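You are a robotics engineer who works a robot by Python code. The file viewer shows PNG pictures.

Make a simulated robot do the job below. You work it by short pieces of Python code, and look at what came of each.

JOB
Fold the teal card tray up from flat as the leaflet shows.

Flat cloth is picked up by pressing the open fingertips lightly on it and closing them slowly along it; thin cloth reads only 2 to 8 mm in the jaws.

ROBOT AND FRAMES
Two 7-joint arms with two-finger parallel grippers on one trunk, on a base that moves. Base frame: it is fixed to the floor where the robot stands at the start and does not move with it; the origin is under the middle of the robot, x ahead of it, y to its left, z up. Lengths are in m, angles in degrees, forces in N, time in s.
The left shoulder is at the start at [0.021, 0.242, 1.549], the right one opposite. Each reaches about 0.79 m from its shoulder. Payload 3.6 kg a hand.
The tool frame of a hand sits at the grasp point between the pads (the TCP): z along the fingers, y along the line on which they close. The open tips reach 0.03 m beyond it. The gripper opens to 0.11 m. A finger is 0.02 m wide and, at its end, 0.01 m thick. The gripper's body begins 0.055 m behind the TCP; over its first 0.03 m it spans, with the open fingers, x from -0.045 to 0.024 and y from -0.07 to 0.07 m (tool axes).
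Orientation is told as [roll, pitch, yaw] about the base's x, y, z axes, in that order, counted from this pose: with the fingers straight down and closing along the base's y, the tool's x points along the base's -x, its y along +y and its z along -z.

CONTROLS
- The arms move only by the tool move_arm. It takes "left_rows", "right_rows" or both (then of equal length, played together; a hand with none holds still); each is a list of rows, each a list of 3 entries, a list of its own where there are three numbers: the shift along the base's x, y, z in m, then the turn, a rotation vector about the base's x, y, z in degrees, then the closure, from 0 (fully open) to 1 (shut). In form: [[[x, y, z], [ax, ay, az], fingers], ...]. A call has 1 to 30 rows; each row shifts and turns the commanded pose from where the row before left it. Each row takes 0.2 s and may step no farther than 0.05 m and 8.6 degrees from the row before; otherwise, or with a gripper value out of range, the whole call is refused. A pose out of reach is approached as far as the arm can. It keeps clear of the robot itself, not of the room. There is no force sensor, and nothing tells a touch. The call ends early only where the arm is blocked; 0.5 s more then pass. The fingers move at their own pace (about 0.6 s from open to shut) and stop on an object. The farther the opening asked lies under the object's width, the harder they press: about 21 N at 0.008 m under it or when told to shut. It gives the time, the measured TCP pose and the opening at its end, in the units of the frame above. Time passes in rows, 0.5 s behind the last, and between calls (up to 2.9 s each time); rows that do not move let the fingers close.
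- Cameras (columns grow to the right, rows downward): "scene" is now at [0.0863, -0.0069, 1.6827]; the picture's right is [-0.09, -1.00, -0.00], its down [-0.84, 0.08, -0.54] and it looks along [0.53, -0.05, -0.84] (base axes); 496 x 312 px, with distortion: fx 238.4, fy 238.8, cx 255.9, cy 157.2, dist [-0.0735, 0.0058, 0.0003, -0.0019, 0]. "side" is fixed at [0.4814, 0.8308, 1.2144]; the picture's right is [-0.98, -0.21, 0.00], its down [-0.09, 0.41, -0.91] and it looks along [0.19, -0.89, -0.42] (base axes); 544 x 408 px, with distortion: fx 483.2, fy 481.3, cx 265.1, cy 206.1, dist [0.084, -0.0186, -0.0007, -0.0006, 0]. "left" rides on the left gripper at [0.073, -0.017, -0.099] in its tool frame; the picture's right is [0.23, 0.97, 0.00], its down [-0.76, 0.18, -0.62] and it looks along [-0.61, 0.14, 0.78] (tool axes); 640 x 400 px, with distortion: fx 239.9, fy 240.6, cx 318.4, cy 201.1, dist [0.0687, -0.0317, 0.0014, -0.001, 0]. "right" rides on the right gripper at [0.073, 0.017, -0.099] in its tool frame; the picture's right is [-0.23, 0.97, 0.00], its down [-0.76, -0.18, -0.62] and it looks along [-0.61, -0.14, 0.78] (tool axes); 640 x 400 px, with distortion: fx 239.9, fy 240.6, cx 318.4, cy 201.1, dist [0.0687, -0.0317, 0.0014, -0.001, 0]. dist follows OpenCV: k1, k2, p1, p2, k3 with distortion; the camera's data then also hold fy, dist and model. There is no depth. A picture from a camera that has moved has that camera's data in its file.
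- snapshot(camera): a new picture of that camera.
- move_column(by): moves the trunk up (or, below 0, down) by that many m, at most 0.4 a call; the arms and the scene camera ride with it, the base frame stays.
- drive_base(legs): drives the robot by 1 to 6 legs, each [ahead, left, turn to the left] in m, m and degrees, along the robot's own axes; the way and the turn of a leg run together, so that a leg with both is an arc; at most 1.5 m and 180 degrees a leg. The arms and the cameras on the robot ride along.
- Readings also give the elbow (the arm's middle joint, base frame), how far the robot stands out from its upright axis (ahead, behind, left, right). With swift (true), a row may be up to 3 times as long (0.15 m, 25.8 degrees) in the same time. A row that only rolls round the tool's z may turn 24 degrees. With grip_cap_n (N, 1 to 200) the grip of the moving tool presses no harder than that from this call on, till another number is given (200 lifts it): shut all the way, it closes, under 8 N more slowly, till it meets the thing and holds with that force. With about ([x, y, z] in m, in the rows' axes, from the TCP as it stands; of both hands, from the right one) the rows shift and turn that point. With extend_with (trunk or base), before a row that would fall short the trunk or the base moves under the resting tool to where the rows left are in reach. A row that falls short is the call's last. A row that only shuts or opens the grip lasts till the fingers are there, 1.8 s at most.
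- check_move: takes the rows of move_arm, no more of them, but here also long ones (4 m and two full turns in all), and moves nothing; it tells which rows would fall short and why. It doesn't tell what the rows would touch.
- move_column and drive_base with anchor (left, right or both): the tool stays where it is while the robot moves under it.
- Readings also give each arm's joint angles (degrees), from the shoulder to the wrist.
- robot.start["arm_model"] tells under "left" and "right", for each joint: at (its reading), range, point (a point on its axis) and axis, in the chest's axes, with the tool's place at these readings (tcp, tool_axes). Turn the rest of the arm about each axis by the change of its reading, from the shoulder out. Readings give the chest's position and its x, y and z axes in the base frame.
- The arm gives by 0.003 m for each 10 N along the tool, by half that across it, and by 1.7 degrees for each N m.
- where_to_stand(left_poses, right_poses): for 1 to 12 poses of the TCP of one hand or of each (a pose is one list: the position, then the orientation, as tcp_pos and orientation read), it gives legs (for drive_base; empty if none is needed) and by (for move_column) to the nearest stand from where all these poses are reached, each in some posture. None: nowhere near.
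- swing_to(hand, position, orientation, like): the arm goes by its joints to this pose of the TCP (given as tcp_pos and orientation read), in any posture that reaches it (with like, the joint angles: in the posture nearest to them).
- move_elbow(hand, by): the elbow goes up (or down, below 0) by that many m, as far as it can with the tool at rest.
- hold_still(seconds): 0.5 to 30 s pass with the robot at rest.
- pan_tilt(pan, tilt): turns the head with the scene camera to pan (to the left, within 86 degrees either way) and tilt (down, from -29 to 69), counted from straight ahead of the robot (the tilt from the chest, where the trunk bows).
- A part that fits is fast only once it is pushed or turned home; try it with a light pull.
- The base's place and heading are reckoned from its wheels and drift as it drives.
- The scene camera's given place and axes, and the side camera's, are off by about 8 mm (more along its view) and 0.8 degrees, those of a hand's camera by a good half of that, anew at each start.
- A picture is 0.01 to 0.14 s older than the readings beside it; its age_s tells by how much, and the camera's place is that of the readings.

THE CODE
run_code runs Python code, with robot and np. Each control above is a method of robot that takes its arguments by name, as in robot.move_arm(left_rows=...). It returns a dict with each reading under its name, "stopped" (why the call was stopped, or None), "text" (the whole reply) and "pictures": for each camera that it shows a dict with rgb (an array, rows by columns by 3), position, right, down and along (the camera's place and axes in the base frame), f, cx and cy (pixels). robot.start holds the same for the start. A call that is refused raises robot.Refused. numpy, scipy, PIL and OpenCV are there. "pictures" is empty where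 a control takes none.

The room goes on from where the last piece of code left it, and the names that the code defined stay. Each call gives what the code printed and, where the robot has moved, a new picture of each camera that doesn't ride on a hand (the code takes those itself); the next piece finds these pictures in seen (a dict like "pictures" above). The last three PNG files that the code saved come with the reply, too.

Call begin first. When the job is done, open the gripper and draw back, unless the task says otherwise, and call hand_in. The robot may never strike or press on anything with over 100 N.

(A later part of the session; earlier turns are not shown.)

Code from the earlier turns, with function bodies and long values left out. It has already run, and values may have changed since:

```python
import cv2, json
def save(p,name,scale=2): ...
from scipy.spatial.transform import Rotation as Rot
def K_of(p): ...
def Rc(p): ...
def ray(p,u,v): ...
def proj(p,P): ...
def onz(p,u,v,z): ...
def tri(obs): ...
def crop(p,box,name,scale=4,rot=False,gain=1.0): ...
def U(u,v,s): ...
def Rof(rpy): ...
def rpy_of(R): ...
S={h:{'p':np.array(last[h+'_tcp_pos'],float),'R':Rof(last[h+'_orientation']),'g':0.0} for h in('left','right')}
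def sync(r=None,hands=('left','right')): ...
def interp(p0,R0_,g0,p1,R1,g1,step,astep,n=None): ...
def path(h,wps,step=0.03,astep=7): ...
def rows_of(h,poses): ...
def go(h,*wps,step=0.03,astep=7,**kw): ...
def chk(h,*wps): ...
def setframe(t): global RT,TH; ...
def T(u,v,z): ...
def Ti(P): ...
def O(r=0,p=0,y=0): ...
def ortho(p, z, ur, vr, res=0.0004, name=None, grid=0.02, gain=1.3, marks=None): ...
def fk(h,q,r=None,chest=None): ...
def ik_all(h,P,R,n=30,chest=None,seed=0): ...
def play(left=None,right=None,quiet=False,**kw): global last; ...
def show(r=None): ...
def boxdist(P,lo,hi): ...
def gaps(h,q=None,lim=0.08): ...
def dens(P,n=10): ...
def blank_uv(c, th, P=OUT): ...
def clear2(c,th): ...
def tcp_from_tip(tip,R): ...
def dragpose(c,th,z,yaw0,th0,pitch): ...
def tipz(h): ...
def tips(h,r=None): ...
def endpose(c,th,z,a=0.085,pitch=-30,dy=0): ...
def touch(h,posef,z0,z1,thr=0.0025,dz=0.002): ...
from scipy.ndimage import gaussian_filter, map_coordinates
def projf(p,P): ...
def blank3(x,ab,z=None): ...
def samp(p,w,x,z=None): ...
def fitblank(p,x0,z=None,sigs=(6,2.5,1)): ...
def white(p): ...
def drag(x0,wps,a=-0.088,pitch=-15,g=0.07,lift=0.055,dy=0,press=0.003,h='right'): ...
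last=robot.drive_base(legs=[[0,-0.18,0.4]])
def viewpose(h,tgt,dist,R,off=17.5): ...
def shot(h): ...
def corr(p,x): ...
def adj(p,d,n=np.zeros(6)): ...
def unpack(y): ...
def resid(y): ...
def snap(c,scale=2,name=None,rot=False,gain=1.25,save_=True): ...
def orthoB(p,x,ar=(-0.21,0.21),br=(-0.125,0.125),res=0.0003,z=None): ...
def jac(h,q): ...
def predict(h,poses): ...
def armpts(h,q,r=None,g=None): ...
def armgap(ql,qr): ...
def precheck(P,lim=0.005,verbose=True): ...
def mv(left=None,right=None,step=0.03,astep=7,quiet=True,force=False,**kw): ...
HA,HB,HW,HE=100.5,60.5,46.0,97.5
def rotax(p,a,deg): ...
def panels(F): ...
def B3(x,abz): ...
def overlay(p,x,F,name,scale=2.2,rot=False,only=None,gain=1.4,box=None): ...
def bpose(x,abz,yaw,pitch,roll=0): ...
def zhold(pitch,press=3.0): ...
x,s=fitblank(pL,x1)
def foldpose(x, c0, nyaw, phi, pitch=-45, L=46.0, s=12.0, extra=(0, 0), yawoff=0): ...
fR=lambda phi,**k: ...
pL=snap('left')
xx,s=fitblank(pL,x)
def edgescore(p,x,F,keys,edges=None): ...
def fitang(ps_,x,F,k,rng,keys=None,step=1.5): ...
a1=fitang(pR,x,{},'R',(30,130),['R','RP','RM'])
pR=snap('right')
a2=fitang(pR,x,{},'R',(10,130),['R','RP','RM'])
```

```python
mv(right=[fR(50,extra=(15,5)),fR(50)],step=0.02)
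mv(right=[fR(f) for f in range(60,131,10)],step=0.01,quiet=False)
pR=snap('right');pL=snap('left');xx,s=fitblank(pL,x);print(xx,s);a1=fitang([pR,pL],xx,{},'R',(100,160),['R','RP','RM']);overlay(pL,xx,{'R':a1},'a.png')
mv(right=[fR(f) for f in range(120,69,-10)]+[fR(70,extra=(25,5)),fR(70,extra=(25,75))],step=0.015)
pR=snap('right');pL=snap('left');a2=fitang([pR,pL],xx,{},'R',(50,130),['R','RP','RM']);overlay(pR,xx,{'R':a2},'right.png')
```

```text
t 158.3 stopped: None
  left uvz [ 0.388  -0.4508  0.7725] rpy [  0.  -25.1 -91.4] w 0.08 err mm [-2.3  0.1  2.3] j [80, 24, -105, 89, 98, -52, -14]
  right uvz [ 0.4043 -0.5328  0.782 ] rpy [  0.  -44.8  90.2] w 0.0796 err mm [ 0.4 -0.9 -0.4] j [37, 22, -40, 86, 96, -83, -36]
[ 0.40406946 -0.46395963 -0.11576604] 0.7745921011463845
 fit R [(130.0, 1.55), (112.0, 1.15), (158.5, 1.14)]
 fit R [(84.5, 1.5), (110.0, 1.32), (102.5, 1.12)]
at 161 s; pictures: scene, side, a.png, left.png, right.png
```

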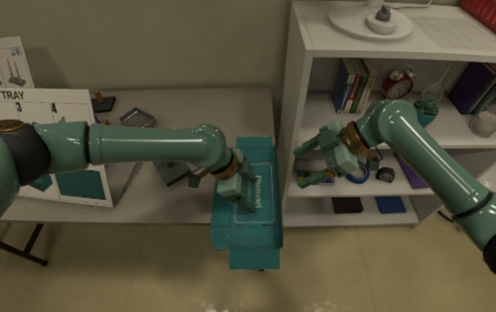

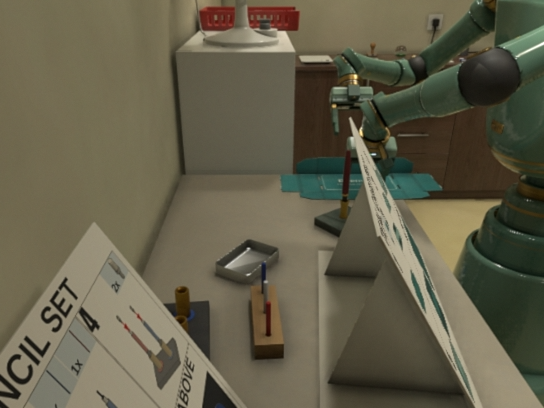

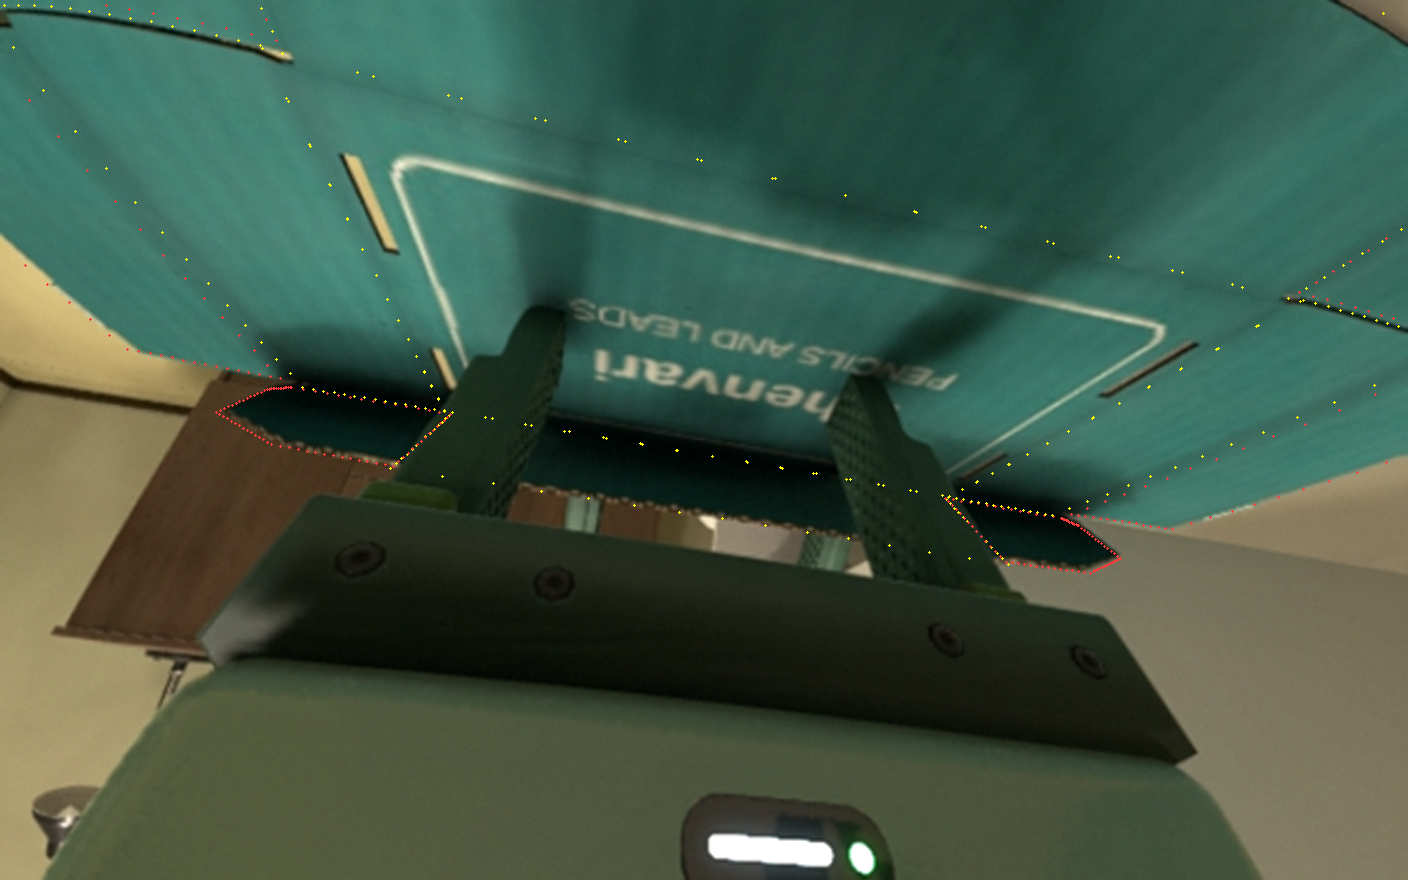

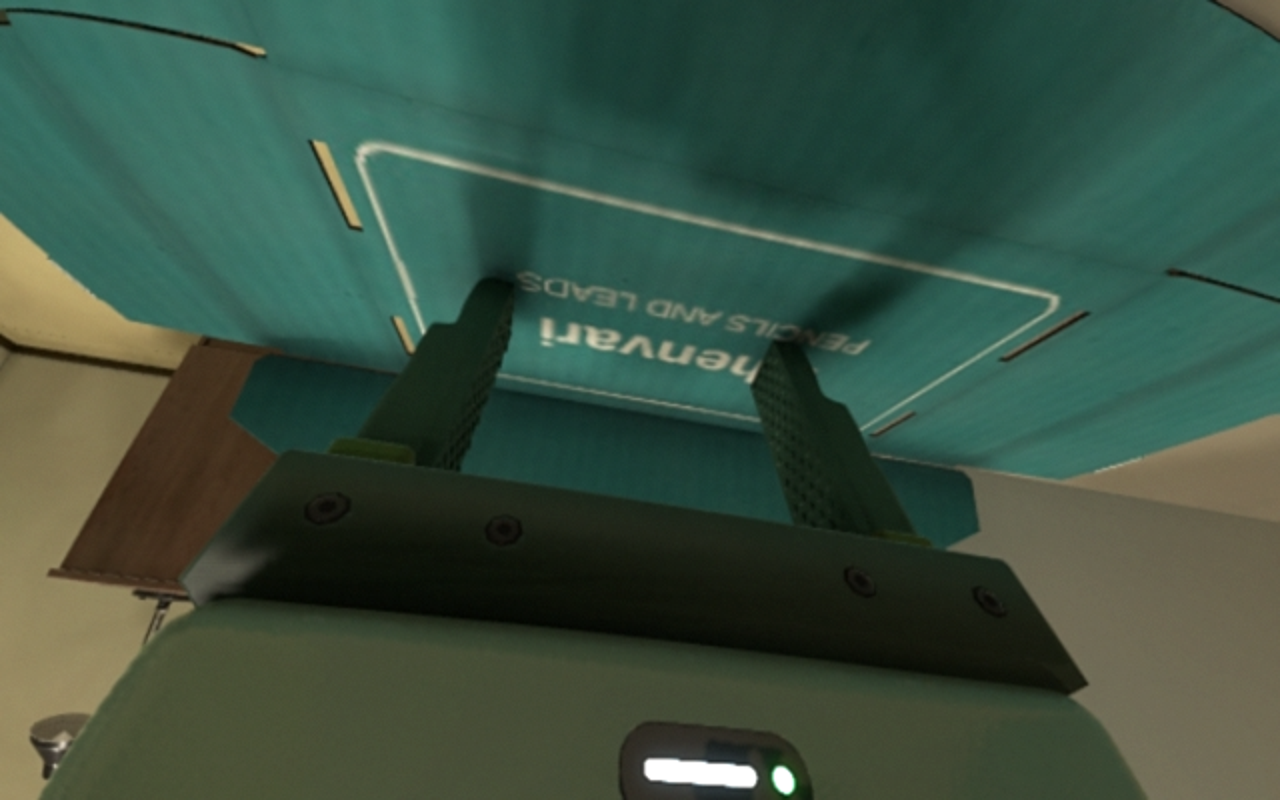

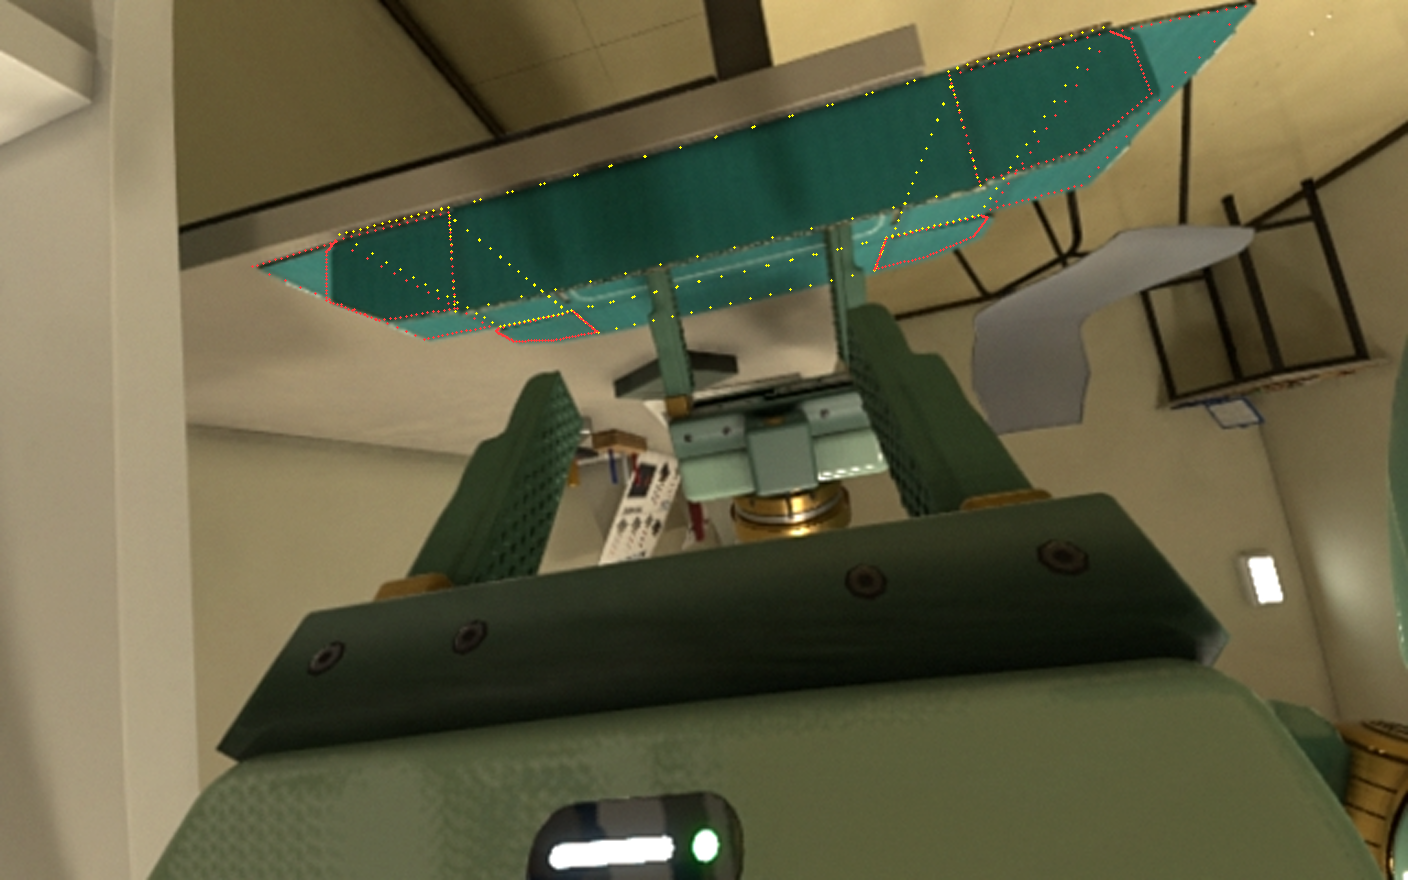

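```python
x=xx.copy();fR=lambda phi,**k:foldpose(x,(0,-HB),-90,phi,pitch=-38,**k)
mv(right=[fR(75,extra=(15,5)),fR(75)],step=0.02)
mv(right=[fR(f) for f in (85,95,105,115,125,132,137)],step=0.01,quiet=False)
pR=snap('right');pL=snap('left');xx,s=fitblank(pL,x);print(xx,s);a1=fitang([pR,pL],xx,{},'R',(110,160),['R','RP','RM'],1)
mv(right=[fR(f) for f in range(130,69,-10)]+[fR(70,extra=(25,5)),fR(70,extra=(25,75))],step=0.015)
pR=snap('right');pL=snap('left');a2=fitang([pR,pL],xx,{},'R',(70,110),['R','RP','RM'],1);overlay(pR,xx,{'R':a2},'right.png');overlay(pL,xx,{'R':a2},'left.png')
```

```text
t 164.5 stopped: None
  left uvz [ 0.388  -0.4508  0.7725] rpy [  0.  -25.1 -91.4] w 0.08 err mm [-2.3  0.1  2.3] j [80, 24, -105, 89, 98, -52, -14]
  right uvz [ 0.404  -0.5277  0.7839] rpy [  0.2 -38.1  89.9] w 0.0798 err mm [ 0.  -1.6  1. ] j [40, 22, -44, 88, 91, -87, -28]
[ 0.40319361 -0.46484457  0.12655068] 0.8053861310907565
 fit R [(136.0, 1.58), (159.0, 1.16), (127.0, 1.06)]
 fit R [(90.0, 1.46), (110.0, 1.15)]
at 168 s; pictures: scene, side, right.png, left.png
```

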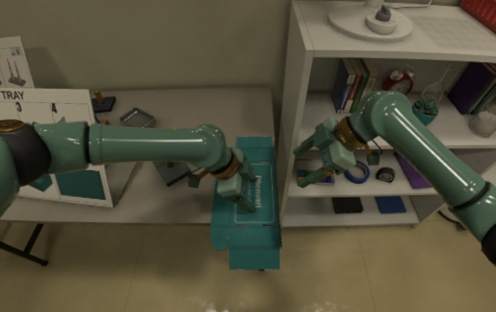

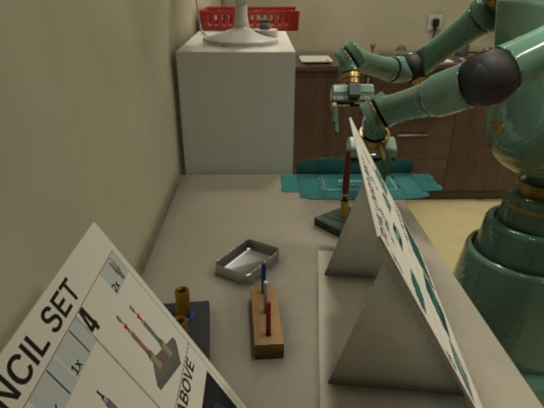

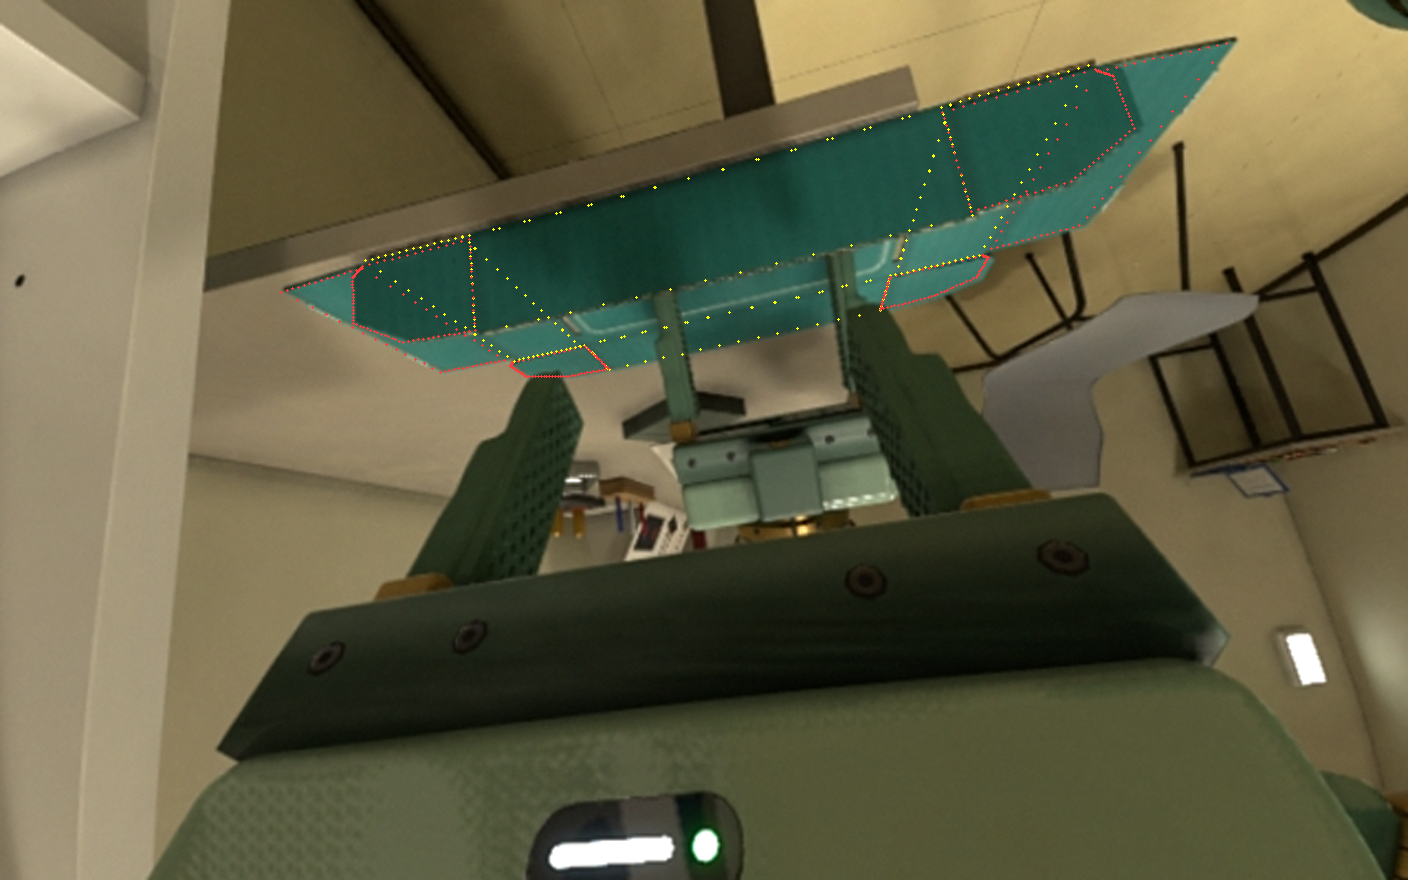

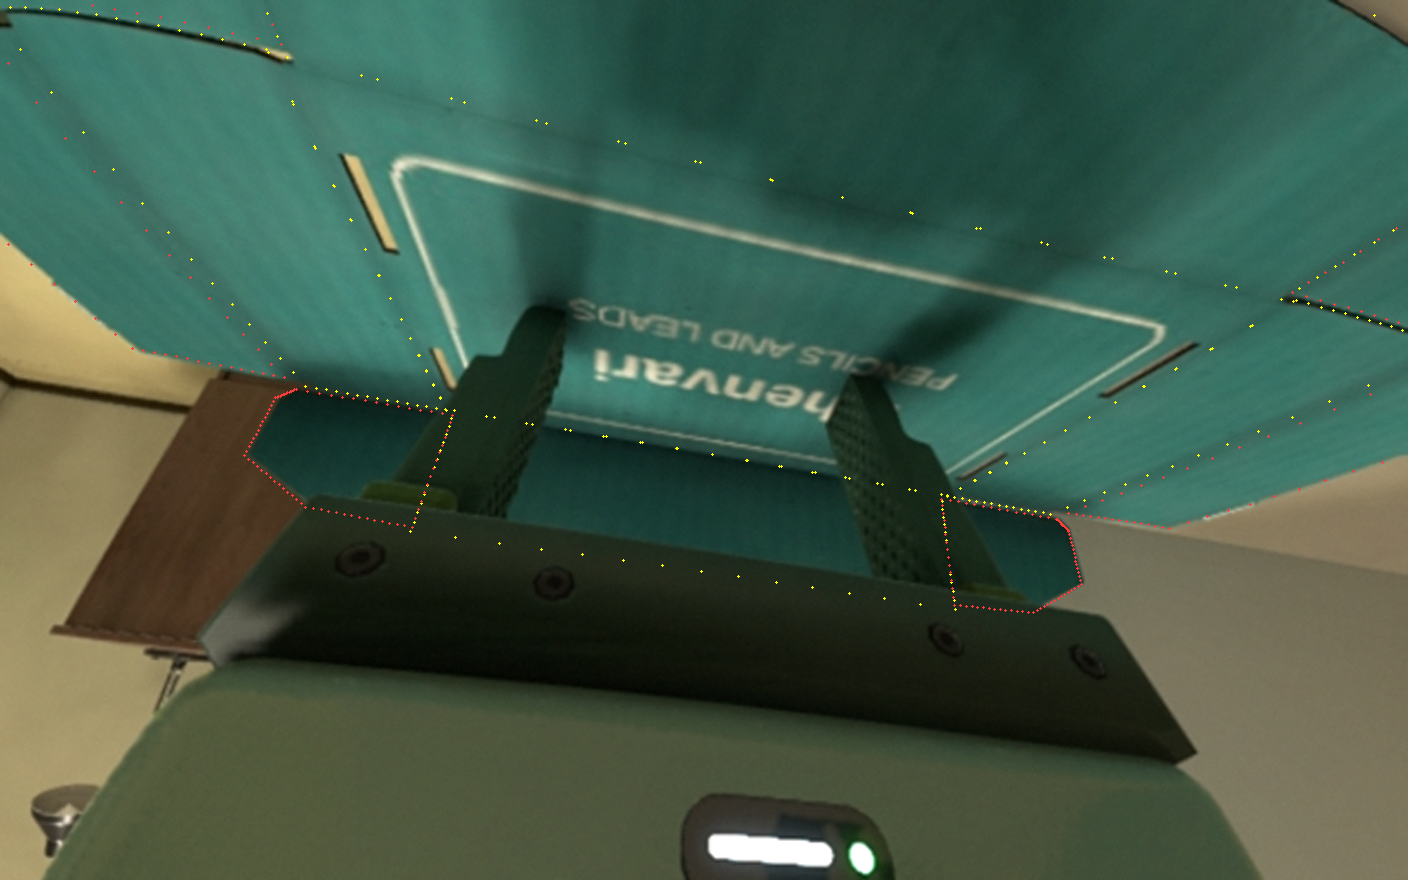

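```python
F={'R':89.5}
mv(left=[bpose(x,(-14,0,15),-90,-25),bpose(x,(-30,20,80),-90,-25),(*bpose(x,(-110,130,110),-90,-30),1.0)],step=0.02,quiet=False)
mv(right=[bpose(x,(20,-60,90),90,-25),bpose(x,(25,0,60),90,-25)],quiet=False)
pR=snap('right');x,s=fitblank(pR,x);print(x,s)
mv(right=[bpose(x,(25,0,10),90,-25)]);mv(right=[bpose(x,(25,0,zhold(25)),90,-25)],step=0.005,quiet=False)
x1=np.array([0.362,x[1],x[2]])
mv(right=[bpose(x1,(25,0,zhold(25)),90,-25)],step=0.005,quiet=False)
pR=snap('right');x,s=fitblank(pR,x1);print(x,s);overlay(pR,x,F,'right.png')
```

```text
t 171.0 stopped: None
  left uvz [ 0.2923 -0.3197  0.8778] rpy [  0.1 -29.9 -90. ] w 0.0 err mm [-2.1 -0.9  0.5] j [90, 61, -106, 128, 99, -55, -12]
  right uvz [ 0.4055 -0.5875  0.8633] rpy [  0.2 -38.1  89.9] w 0.0798 err mm [ 1.6  0.3 -2.5] j [45, 33, -41, 100, 105, -95, -19]
t 172.4 stopped: None
  left uvz [ 0.2923 -0.3196  0.8779] rpy [  0.1 -29.9 -90. ] w 0.0 err mm [-2.1 -0.8  0.6] j [90, 61, -106, 128, 99, -55, -12]
  right uvz [ 0.43   -0.4766  0.8264] rpy [  0.2 -25.2  89.9] w 0.0798 err mm [ 1.   0.1 -2.1] j [55, 14, -55, 83, 90, -98, -8]
[ 0.40228014 -0.46526548  0.21022438] 0.853095212159319
t 174.1 stopped: None
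  left uvz [ 0.2919 -0.3197  0.8778] rpy [  0.1 -29.9 -90. ] w 0.0 err mm [-2.5 -0.9  0.5] j [90, 61, -106, 128, 99, -55, -12]
  right uvz [ 0.4278 -0.4788  0.7736] rpy [ -0.1 -25.   90.2] w 0.0798 err mm [ 0.5 -0.9  3.4] j [51, 12, -55, 77, 84, -91, -17]
t 176.4 stopped: None
  left uvz [ 0.292  -0.3196  0.8776] rpy [  0.1 -29.9 -90. ] w 0.0 err mm [-2.4 -0.9  0.3] j [90, 61, -106, 128, 99, -54, -13]
  right uvz [ 0.3886 -0.4773  0.7738] rpy [ -0.2 -25.   90.1] w 0.0794 err mm [1.5 0.5 3.6] j [46, 15, -56, 88, 81, -92, -10]
[ 0.36642909 -0.46429415 -1.14640249] 0.3185288321145753
at 177 s; pictures: scene, side, right.png
```

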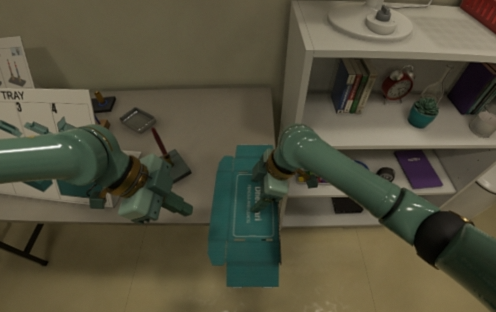

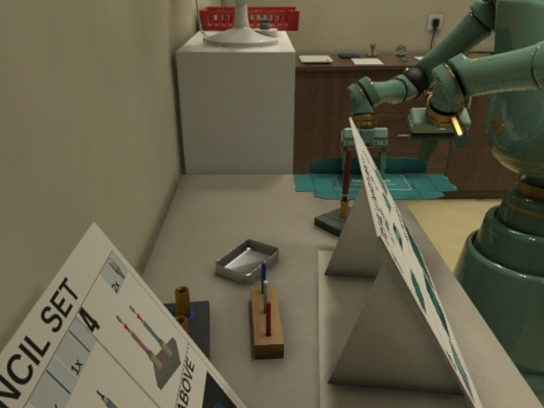

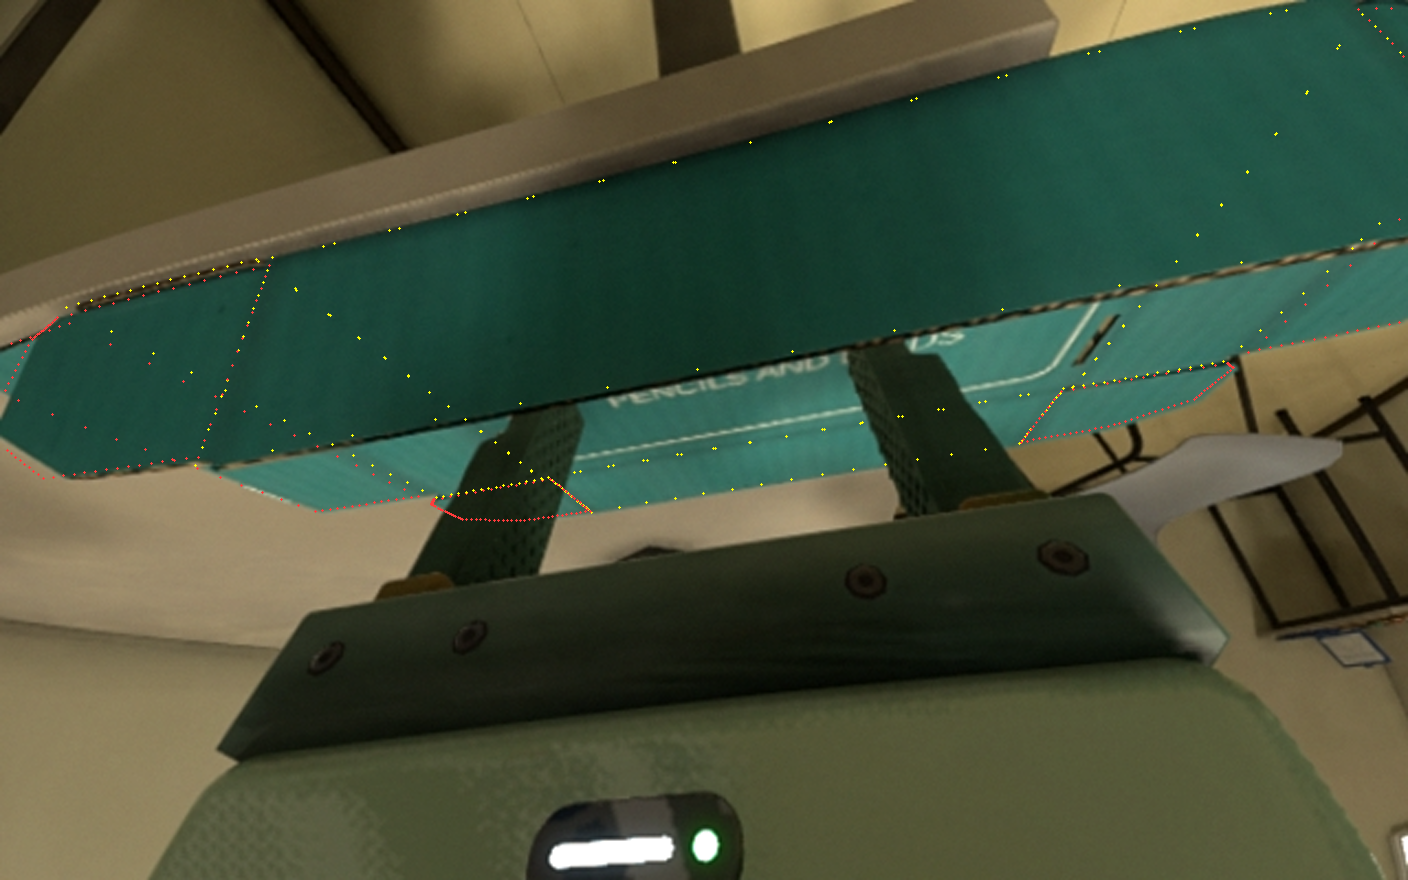

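```python
pL=snap('left');x,s=fitblank(pL,x);print(x,s)
fL=lambda phi,a=-77,**k:foldpose(x,(a,HB),90,phi,pitch=-36,**k)
mv(left=[fL(-10,extra=(35,60)),fL(-10,extra=(25,-3))],quiet=False);print(gaps('left'))
mv(left=[fL(-10,extra=(0,-3))],step=0.01)
pL=snap('left');overlay(pL,x,F,'a.png')
mv(left=[fL(f) for f in range(-10,61,10)],step=0.01,quiet=False)
pL=snap('left');overlay(pL,x,{**F,'L':60},'left.png')
```

```text
[ 0.36714973 -0.46388516 -0.76497   ] 0.8263533358128311
  precheck {'left:table': (0.029, 'cam')}
t 178.1 stopped: None
  left uvz [ 0.291  -0.3154  0.7394] rpy [ -0.3 -35.8 -90.9] w 0.0 err mm [-1.2 -1.4  0.9] j [70, 54, -107, 108, 97, -34, -40]
  right uvz [ 0.3874 -0.4772  0.7728] rpy [ -0.1 -25.   90.1] w 0.0795 err mm [0.3 0.6 2.6] j [46, 15, -56, 88, 81, -92, -10]
{'penbase': (0.052, 'body'), 'table': (0.03, 'cam'), 'leaf_lo': (0.066, 'cam')}
  precheck {'left:table': (0.03, 'cam')}
t 181.0 stopped: None
  left uvz [ 0.2906 -0.3603  0.7901] rpy [ -0.1 -35.5 -90.9] w 0.0 err mm [-0.9 -0.9  1.1] j [76, 52, -107, 116, 88, -39, -20]
  right uvz [ 0.387  -0.4777  0.7728] rpy [ -0.  -25.   90.2] w 0.0799 err mm [-0.1  0.2  2.6] j [46, 15, -56, 88, 81, -93, -10]
at 181 s; pictures: scene, side, a.png, left.png
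```

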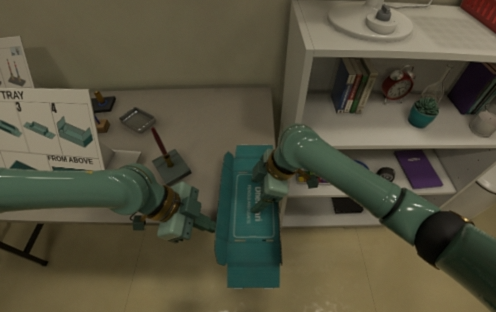

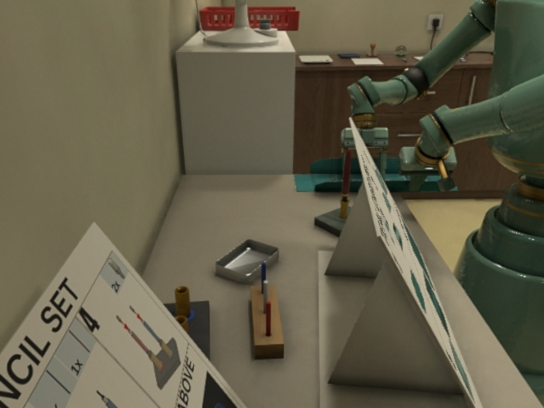

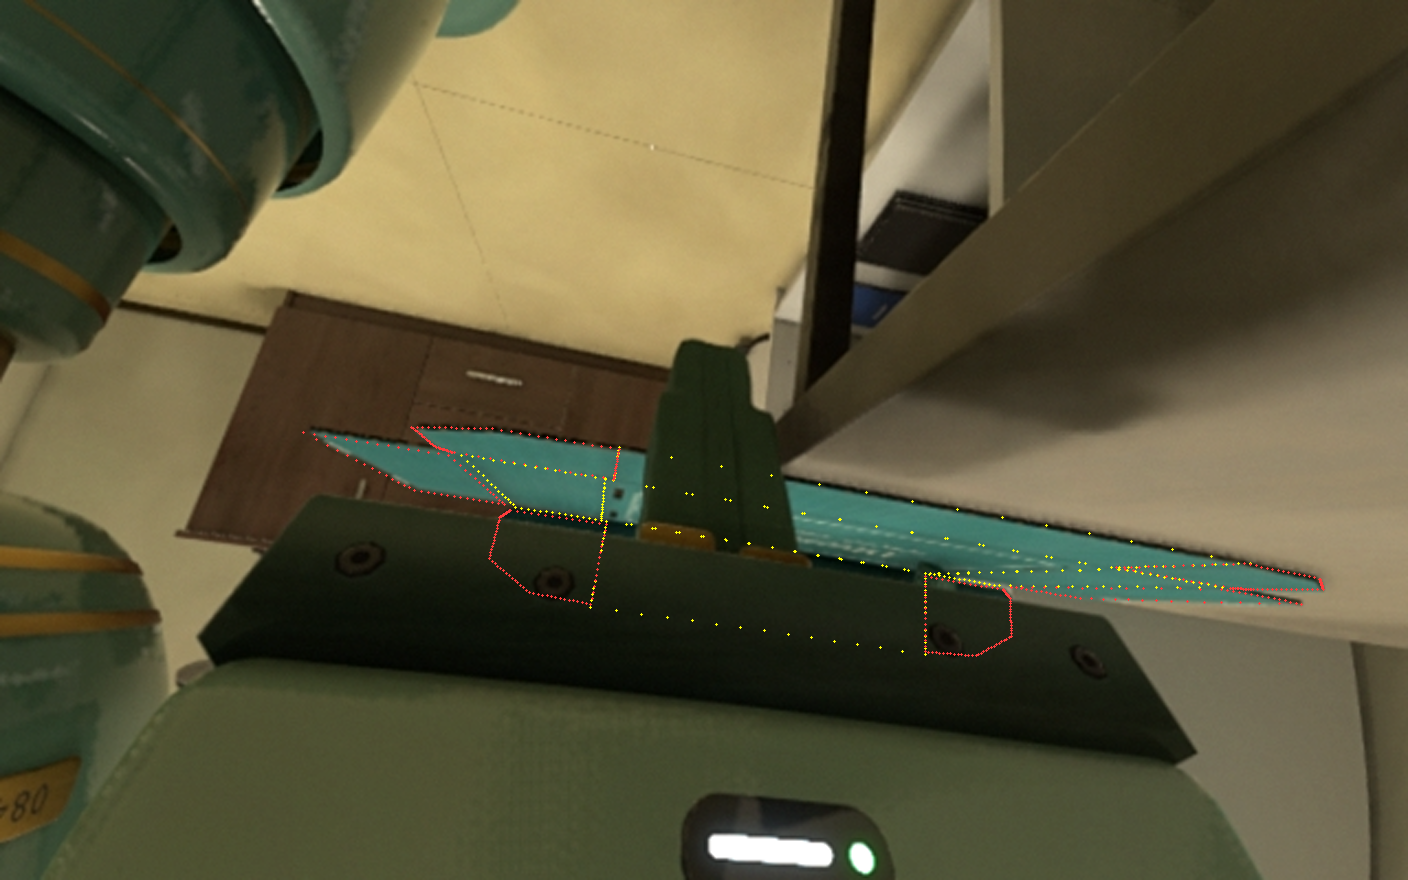

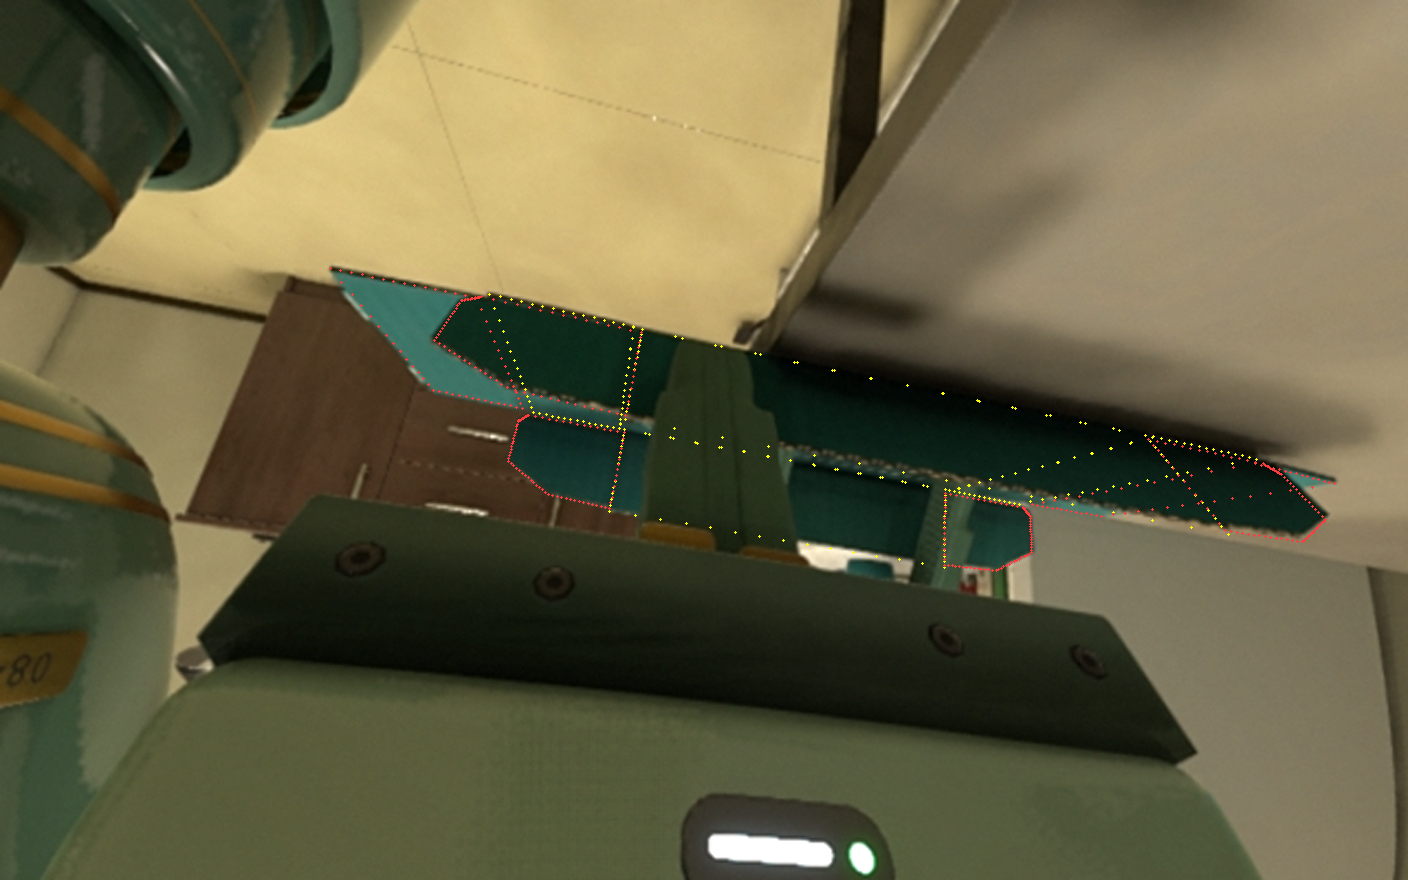

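```python
mv(left=[fL(f) for f in range(70,101,10)],step=0.01)
mv(left=[fL(f) for f in range(90,54,-10)]+[fL(55,extra=(8,0)),fL(55,a=-10,extra=(8,0)),fL(60,a=-10)],step=0.015)
mv(left=[fL(f,a=-10) for f in (70,80,90,100,110,120,128,134)],step=0.01,quiet=False)
pL=snap('left');pR=snap('right');a1=fitang([pR,pL],x,F,'L',(110,160),['L','LP','LM'],1);overlay(pR,x,{**F,'L':a1},'right.png')
mv(left=[fL(f,a=-10) for f in range(125,69,-10)]+[fL(70,a=-10,extra=(15,5)),fL(70,a=-30,extra=(10,85))],step=0.015)
pR=snap('right',save_=False);pL=snap('left');a2=fitang([pR,pL],x,F,'L',(70,110),['L','LP','LM'],1);overlay(pL,x,{**F,'L':a2},'left.png');print(gaps('left'))
```

```text
t 187.0 stopped: None
  left uvz [ 0.3573 -0.4017  0.786 ] rpy [ -0.2 -35.9 -91. ] w 0.0 err mm [-0.7 -0.7  1. ] j [78, 40, -104, 101, 101, -41, -28]
  right uvz [ 0.3876 -0.4787  0.7728] rpy [ -0.1 -25.1  90.2] w 0.0799 err mm [ 0.6 -0.9  2.6] j [46, 15, -56, 88, 81, -93, -10]
 fit L [(131.0, 1.7), (158.0, 1.22), (156.0, 1.16)]
 fit L [(88.0, 1.51), (110.0, 1.25), (70.0, 0.83)]
{'pen': (0.075, 'body')}
at 190 s; pictures: scene, side, right.png, left.png
```

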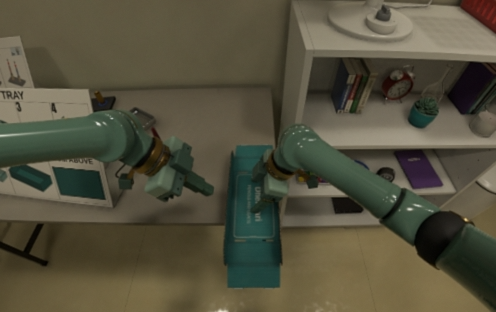

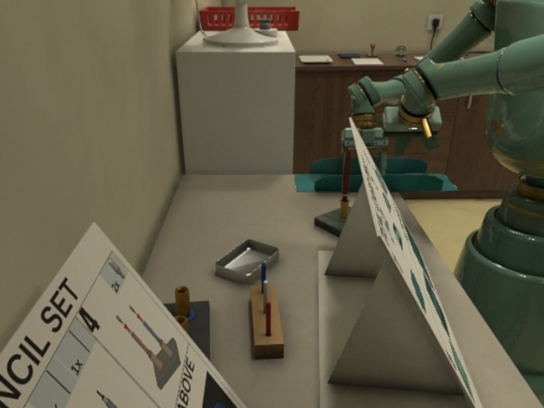

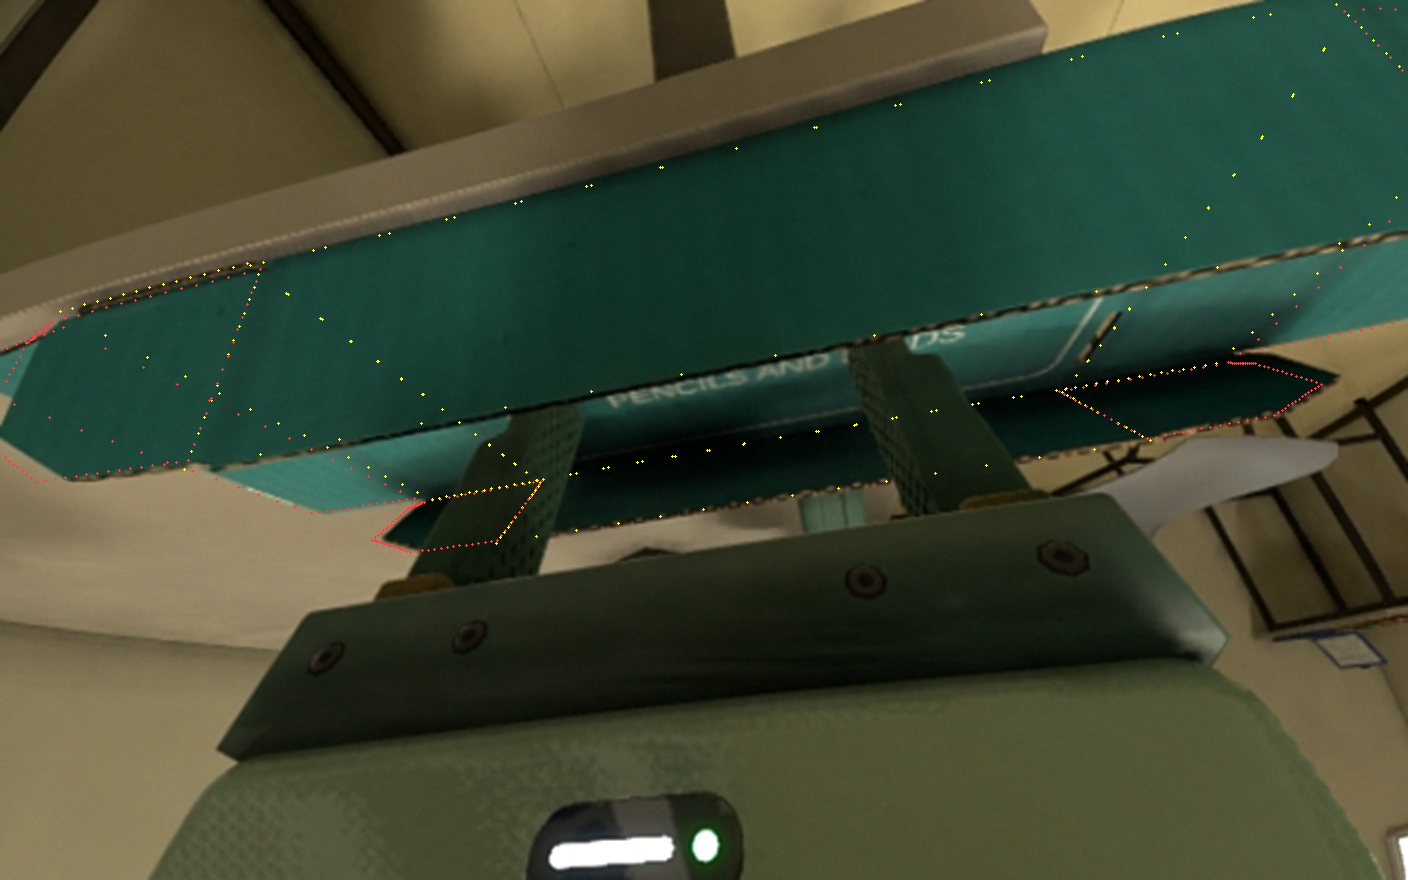

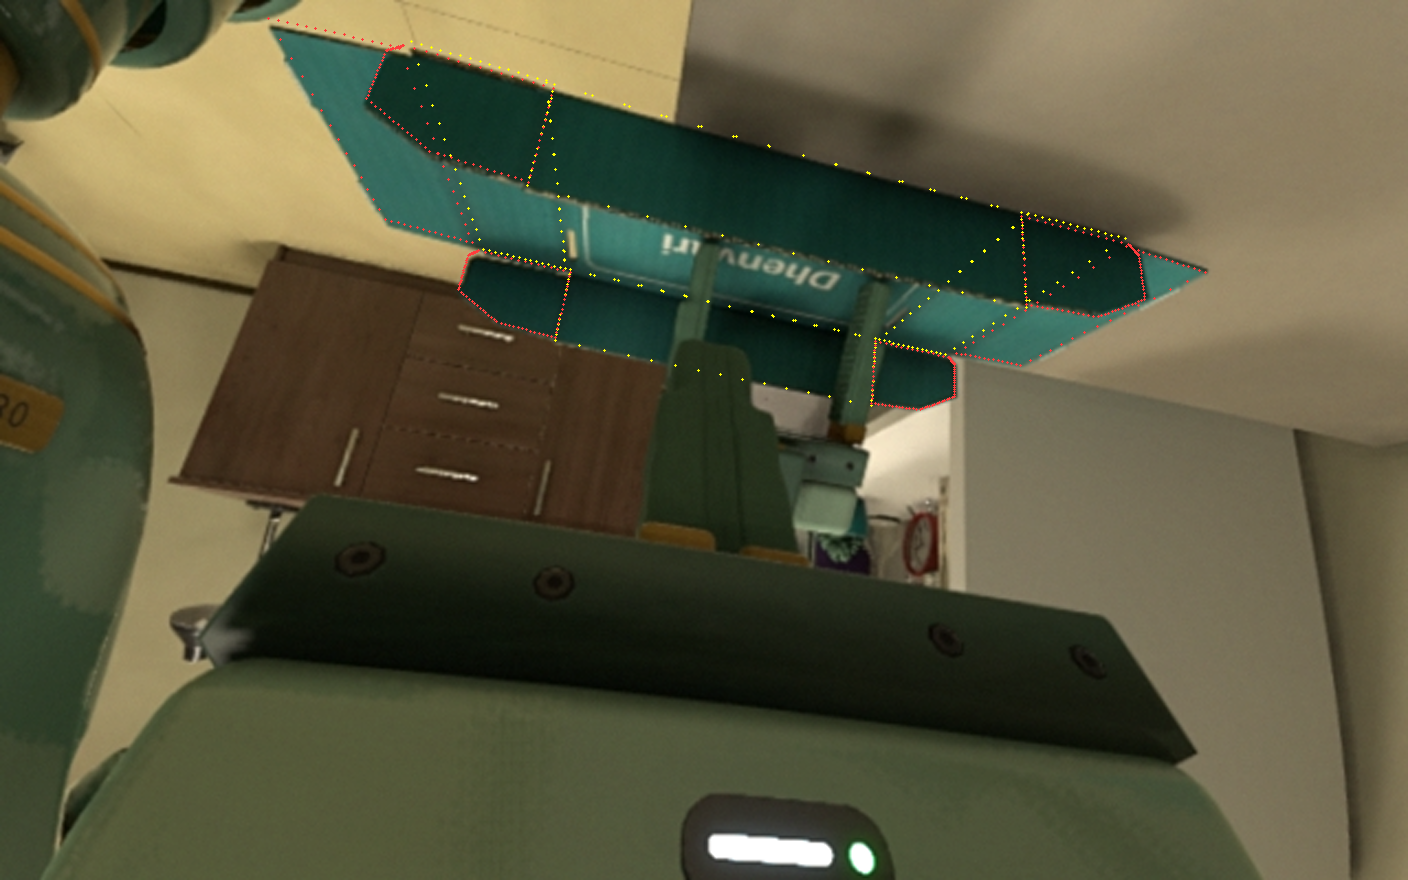

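```python
F['L']=88.5
def fingerpts(w=0.0):
    pts=[]
    for d in np.r_[0,np.arange(2,86,3)]:
        t=10 if d<22 else 15
        for sx in(-9.5,9.5):
            for sy in(-1,1): pts.append((sx,sy*(w/2+t),-d))
    return np.array(pts)   # mm, tool axes, from the tip centre
def RB(x): return RT@Rot.from_euler('z',x[2],degrees=True).as_matrix()
def earpose(x,sa,sb,gam,yaw,pitch,r=37,z=14,off=0.0):
    R=O(0,pitch,x[2]+yaw);Rl=RB(x).T@R
    g=np.radians(gam);d=np.array([sa*np.cos(g),-sb*np.sin(g)]);n=np.array([sa*np.sin(g),sb*np.cos(g)])
    P=fingerpts()@Rl.T;P=P[P[:,2]+z<44];m=(P[:,:2]@n).min()
    c=np.array([sa*HE,sb*HB])+r*d+(0.8-m+off)*n
    return (tcp_from_tip(B3(x,[c[0],c[1],z])[0],R),R)
def trial(hold,hw,h,wps):
    Qh,_=predict(hold,path(hold,[hw]));Q,w=predict(h,path(h,wps));res={}
    Q0,_=predict(h,path(h,wps[:1]));Q=Q[len(Q0)-1:]
    ag=min(armgap(*((q,Qh[-1]) if h=='left' else (Qh[-1],q))) for q in Q[::2]+Q[-1:])
    for q in Q[::2]+Q[-1:]:
        for k,v in gaps(h,q,0.05).items(): res[k]=min(res.get(k,v),v)
    return ag,res,round(w,4),Q[0].round(0),Q[-1].round(0)
G=[-10,20,50,80,110,140]
for hp,hy in((-30,90),(-35,60),(-30,40)):
  for yaw,pitch in((-45,0),(-45,-12),(-20,0),(-70,0)):
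    print('LP',hp,hy,yaw,pitch,trial('right',bpose(x,(-30,-5,2),hy,hp),'left',[earpose(x,1,1,g,yaw,pitch) for g in G])[:3])
for yaw,pitch in((-45,-15),(-60,-15),(-70,-20)):
    print('LM',yaw,pitch,trial('right',bpose(x,(65,-5,2),90,-25),'left',[earpose(x,-1,1,g,yaw,pitch) for g in G]))
```

```text
LP -30 90 -45 0 ((-0.033, 'body', 'body'), {}, np.float64(0.0001))
LP -30 90 -45 -12 ((-0.027, 'body', 'body'), {}, np.float64(0.0))
LP -30 90 -20 0 ((-0.025, 'body', 'body'), {}, np.float64(0.0))
LP -30 90 -70 0 ((-0.024, 'body', 'body'), {}, np.float64(0.0001))
LP -35 60 -45 0 ((0.01, 'body', 'body'), {}, np.float64(0.0001))
LP -35 60 -45 -12 ((0.012, 'body', 'body'), {}, np.float64(0.0))
LP -35 60 -20 0 ((0.02, 'body', 'body'), {}, np.float64(0.0))
LP -35 60 -70 0 ((0.014, 'body', 'body'), {}, np.float64(0.0001))
LP -30 40 -45 0 ((0.02, 'body', 'body'), {}, np.float64(0.0001))
LP -30 40 -45 -12 ((0.018, 'body', 'body'), {}, np.float64(0.0))
LP -30 40 -20 0 ((0.035, 'body', 'body'), {}, np.float64(0.0))
LP -30 40 -70 0 ((0.019, 'body', 'body'), {}, np.float64(0.0001))
LM -45 -15 ((0.053, 'body', 'body'), {}, np.float64(0.0), array([  75.,   38., -112.,  132.,   60.,  -83.,   84.]), array([  77.,   27., -107.,  119.,   69.,  -81.,   80.]))
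LM -60 -15 ((0.044, 'body', 'body'), {}, np.float64(0.0001), array([  78.,   39., -114.,  131.,   62.,  -75.,   65.]), array([  80.,   27., -110.,  118.,   71.,  -74.,   62.]))
LM -70 -20 ((0.043, 'body', 'body'), {}, np.float64(0.0001), array([  76.,   44., -113.,  131.,   58.,  -66.,   48.]), array([  78.,   31., -109.,  119.,   67.,  -66.,   47.]))
at 190 s; pictures: none, as the robot has not moved
```

```python
def hold(h,x,ab,yaw,pitch,g=1.0,press=3.0,zin=30):
    mv(**{h:[(*bpose(x,(*ab,zin),yaw,pitch),g)]},step=0.02)
    if abs(last[h+'_grip_width']-0.11*(1-g))>0.004: mv(**{h:[(None,None,g)]})
    mv(**{h:[bpose(x,(*ab,zhold(pitch)+8),yaw,pitch)]},step=0.012)
    mv(**{h:[bpose(x,(*ab,zhold(pitch,press)),yaw,pitch)]},step=0.004)
    print(h,'hold press mm',round((last[h+'_tcp_pos'][2]-S[h]['p'][2])*1000,1))
def up(h,dz,**k): mv(**{h:[(S[h]['p']+[0,0,dz],)]},**k)
up('right',0.025,step=0.008)
hold('right',x,(62,-5),90,-25)
eLM=lambda g,**k:earpose(x,-1,1,g,-50,-15,**k)
mv(left=[eLM(-20,z=100)]);pL=snap('left');x,s=fitblank(pL,x);print(x,s);overlay(pL,x,F,'a.png')
mv(left=[eLM(-20,z=50),eLM(-20)],step=0.015)
mv(left=[eLM(g) for g in range(-10,91,10)],step=0.01,quiet=False)
pL=snap('left');overlay(pL,x,{**F,'LM':90},'left.png')
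```

```text
right hold press mm 4.4
Traceback (most recent call last):
  File "code46", line 12, in <module>
    mv(left=[eLM(-20,z=100)]);pL=snap('left');x,s=fitblank(pL,x);print(x,s);overlay(pL,x,F,'a.png')
             ~~~^^^^^^^^^^^
  File "code46", line 11, in <lambda>
    eLM=lambda g,**k:earpose(x,-1,1,g,-50,-15,**k)
                     ~~~~~~~^^^^^^^^^^^^^^^^^^^^^^
  File "code45", line 14, in earpose
    P=fingerpts()@Rl.T;P=P[P[:,2]+z<44];m=(P[:,:2]@n).min()
                                          ~~~~~~~~~~~~~~~^^
ValueError: zero-size array to reduction operation minimum which has no identity
at 194 s; pictures: scene, side
```

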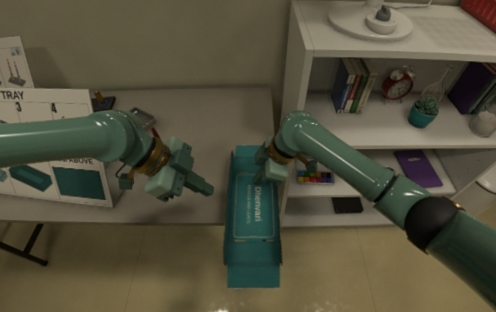

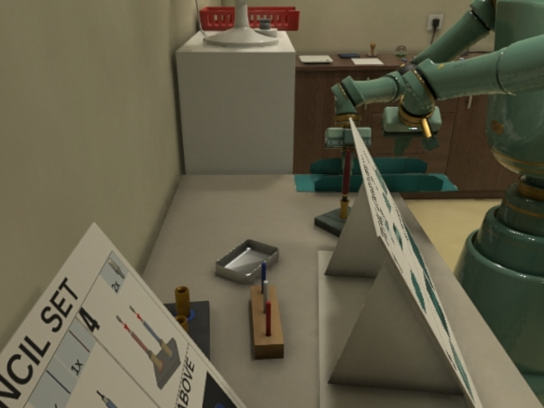

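```python
def earpose(x,sa,sb,gam,yaw,pitch,r=37,z=14,off=0.0):
    R=O(0,pitch,x[2]+yaw);Rl=RB(x).T@R
    g=np.radians(gam);d=np.array([sa*np.cos(g),-sb*np.sin(g)]);n=np.array([sa*np.sin(g),sb*np.cos(g)])
    P=fingerpts()@Rl.T;P=P[P[:,2]+min(z,14)<42];m=(P[:,:2]@n).min()
    c=np.array([sa*HE,sb*HB])+r*d+(0.8-m+off)*n
    return (tcp_from_tip(B3(x,[c[0],c[1],z])[0],R),R)
mv(left=[eLM(-20,z=100)]);pL=snap('left');xx,s=fitblank(pL,x);print(xx,s);overlay(pL,xx,F,'a.png')
if s>0.6 and np.linalg.norm(xx[:2]-x[:2])<0.006: x=xx
mv(left=[eLM(-20,z=50),eLM(-20)],step=0.015)
mv(left=[eLM(g) for g in range(-10,91,10)],step=0.01,quiet=False)
pL=snap('left');overlay(pL,x,{**F,'LM':90},'left.png')
```

```text
[ 0.36394241 -0.46143044  0.35887005] 0.27560611952162045
t 200.5 stopped: None
  left uvz [ 0.2481 -0.434   0.7848] rpy [  0.  -14.9 -50.8] w 0.0 err mm [-2.6 -1.1  0.5] j [79, 26, -113, 124, 66, -80, 82]
  right uvz [ 0.4301 -0.4815  0.7746] rpy [ -0.1 -25.1  89.4] w 0.0002 err mm [1.2 0.9 4.4] j [51, 12, -54, 77, 83, -91, -17]
at 201 s; pictures: scene, side, a.png, left.png
```

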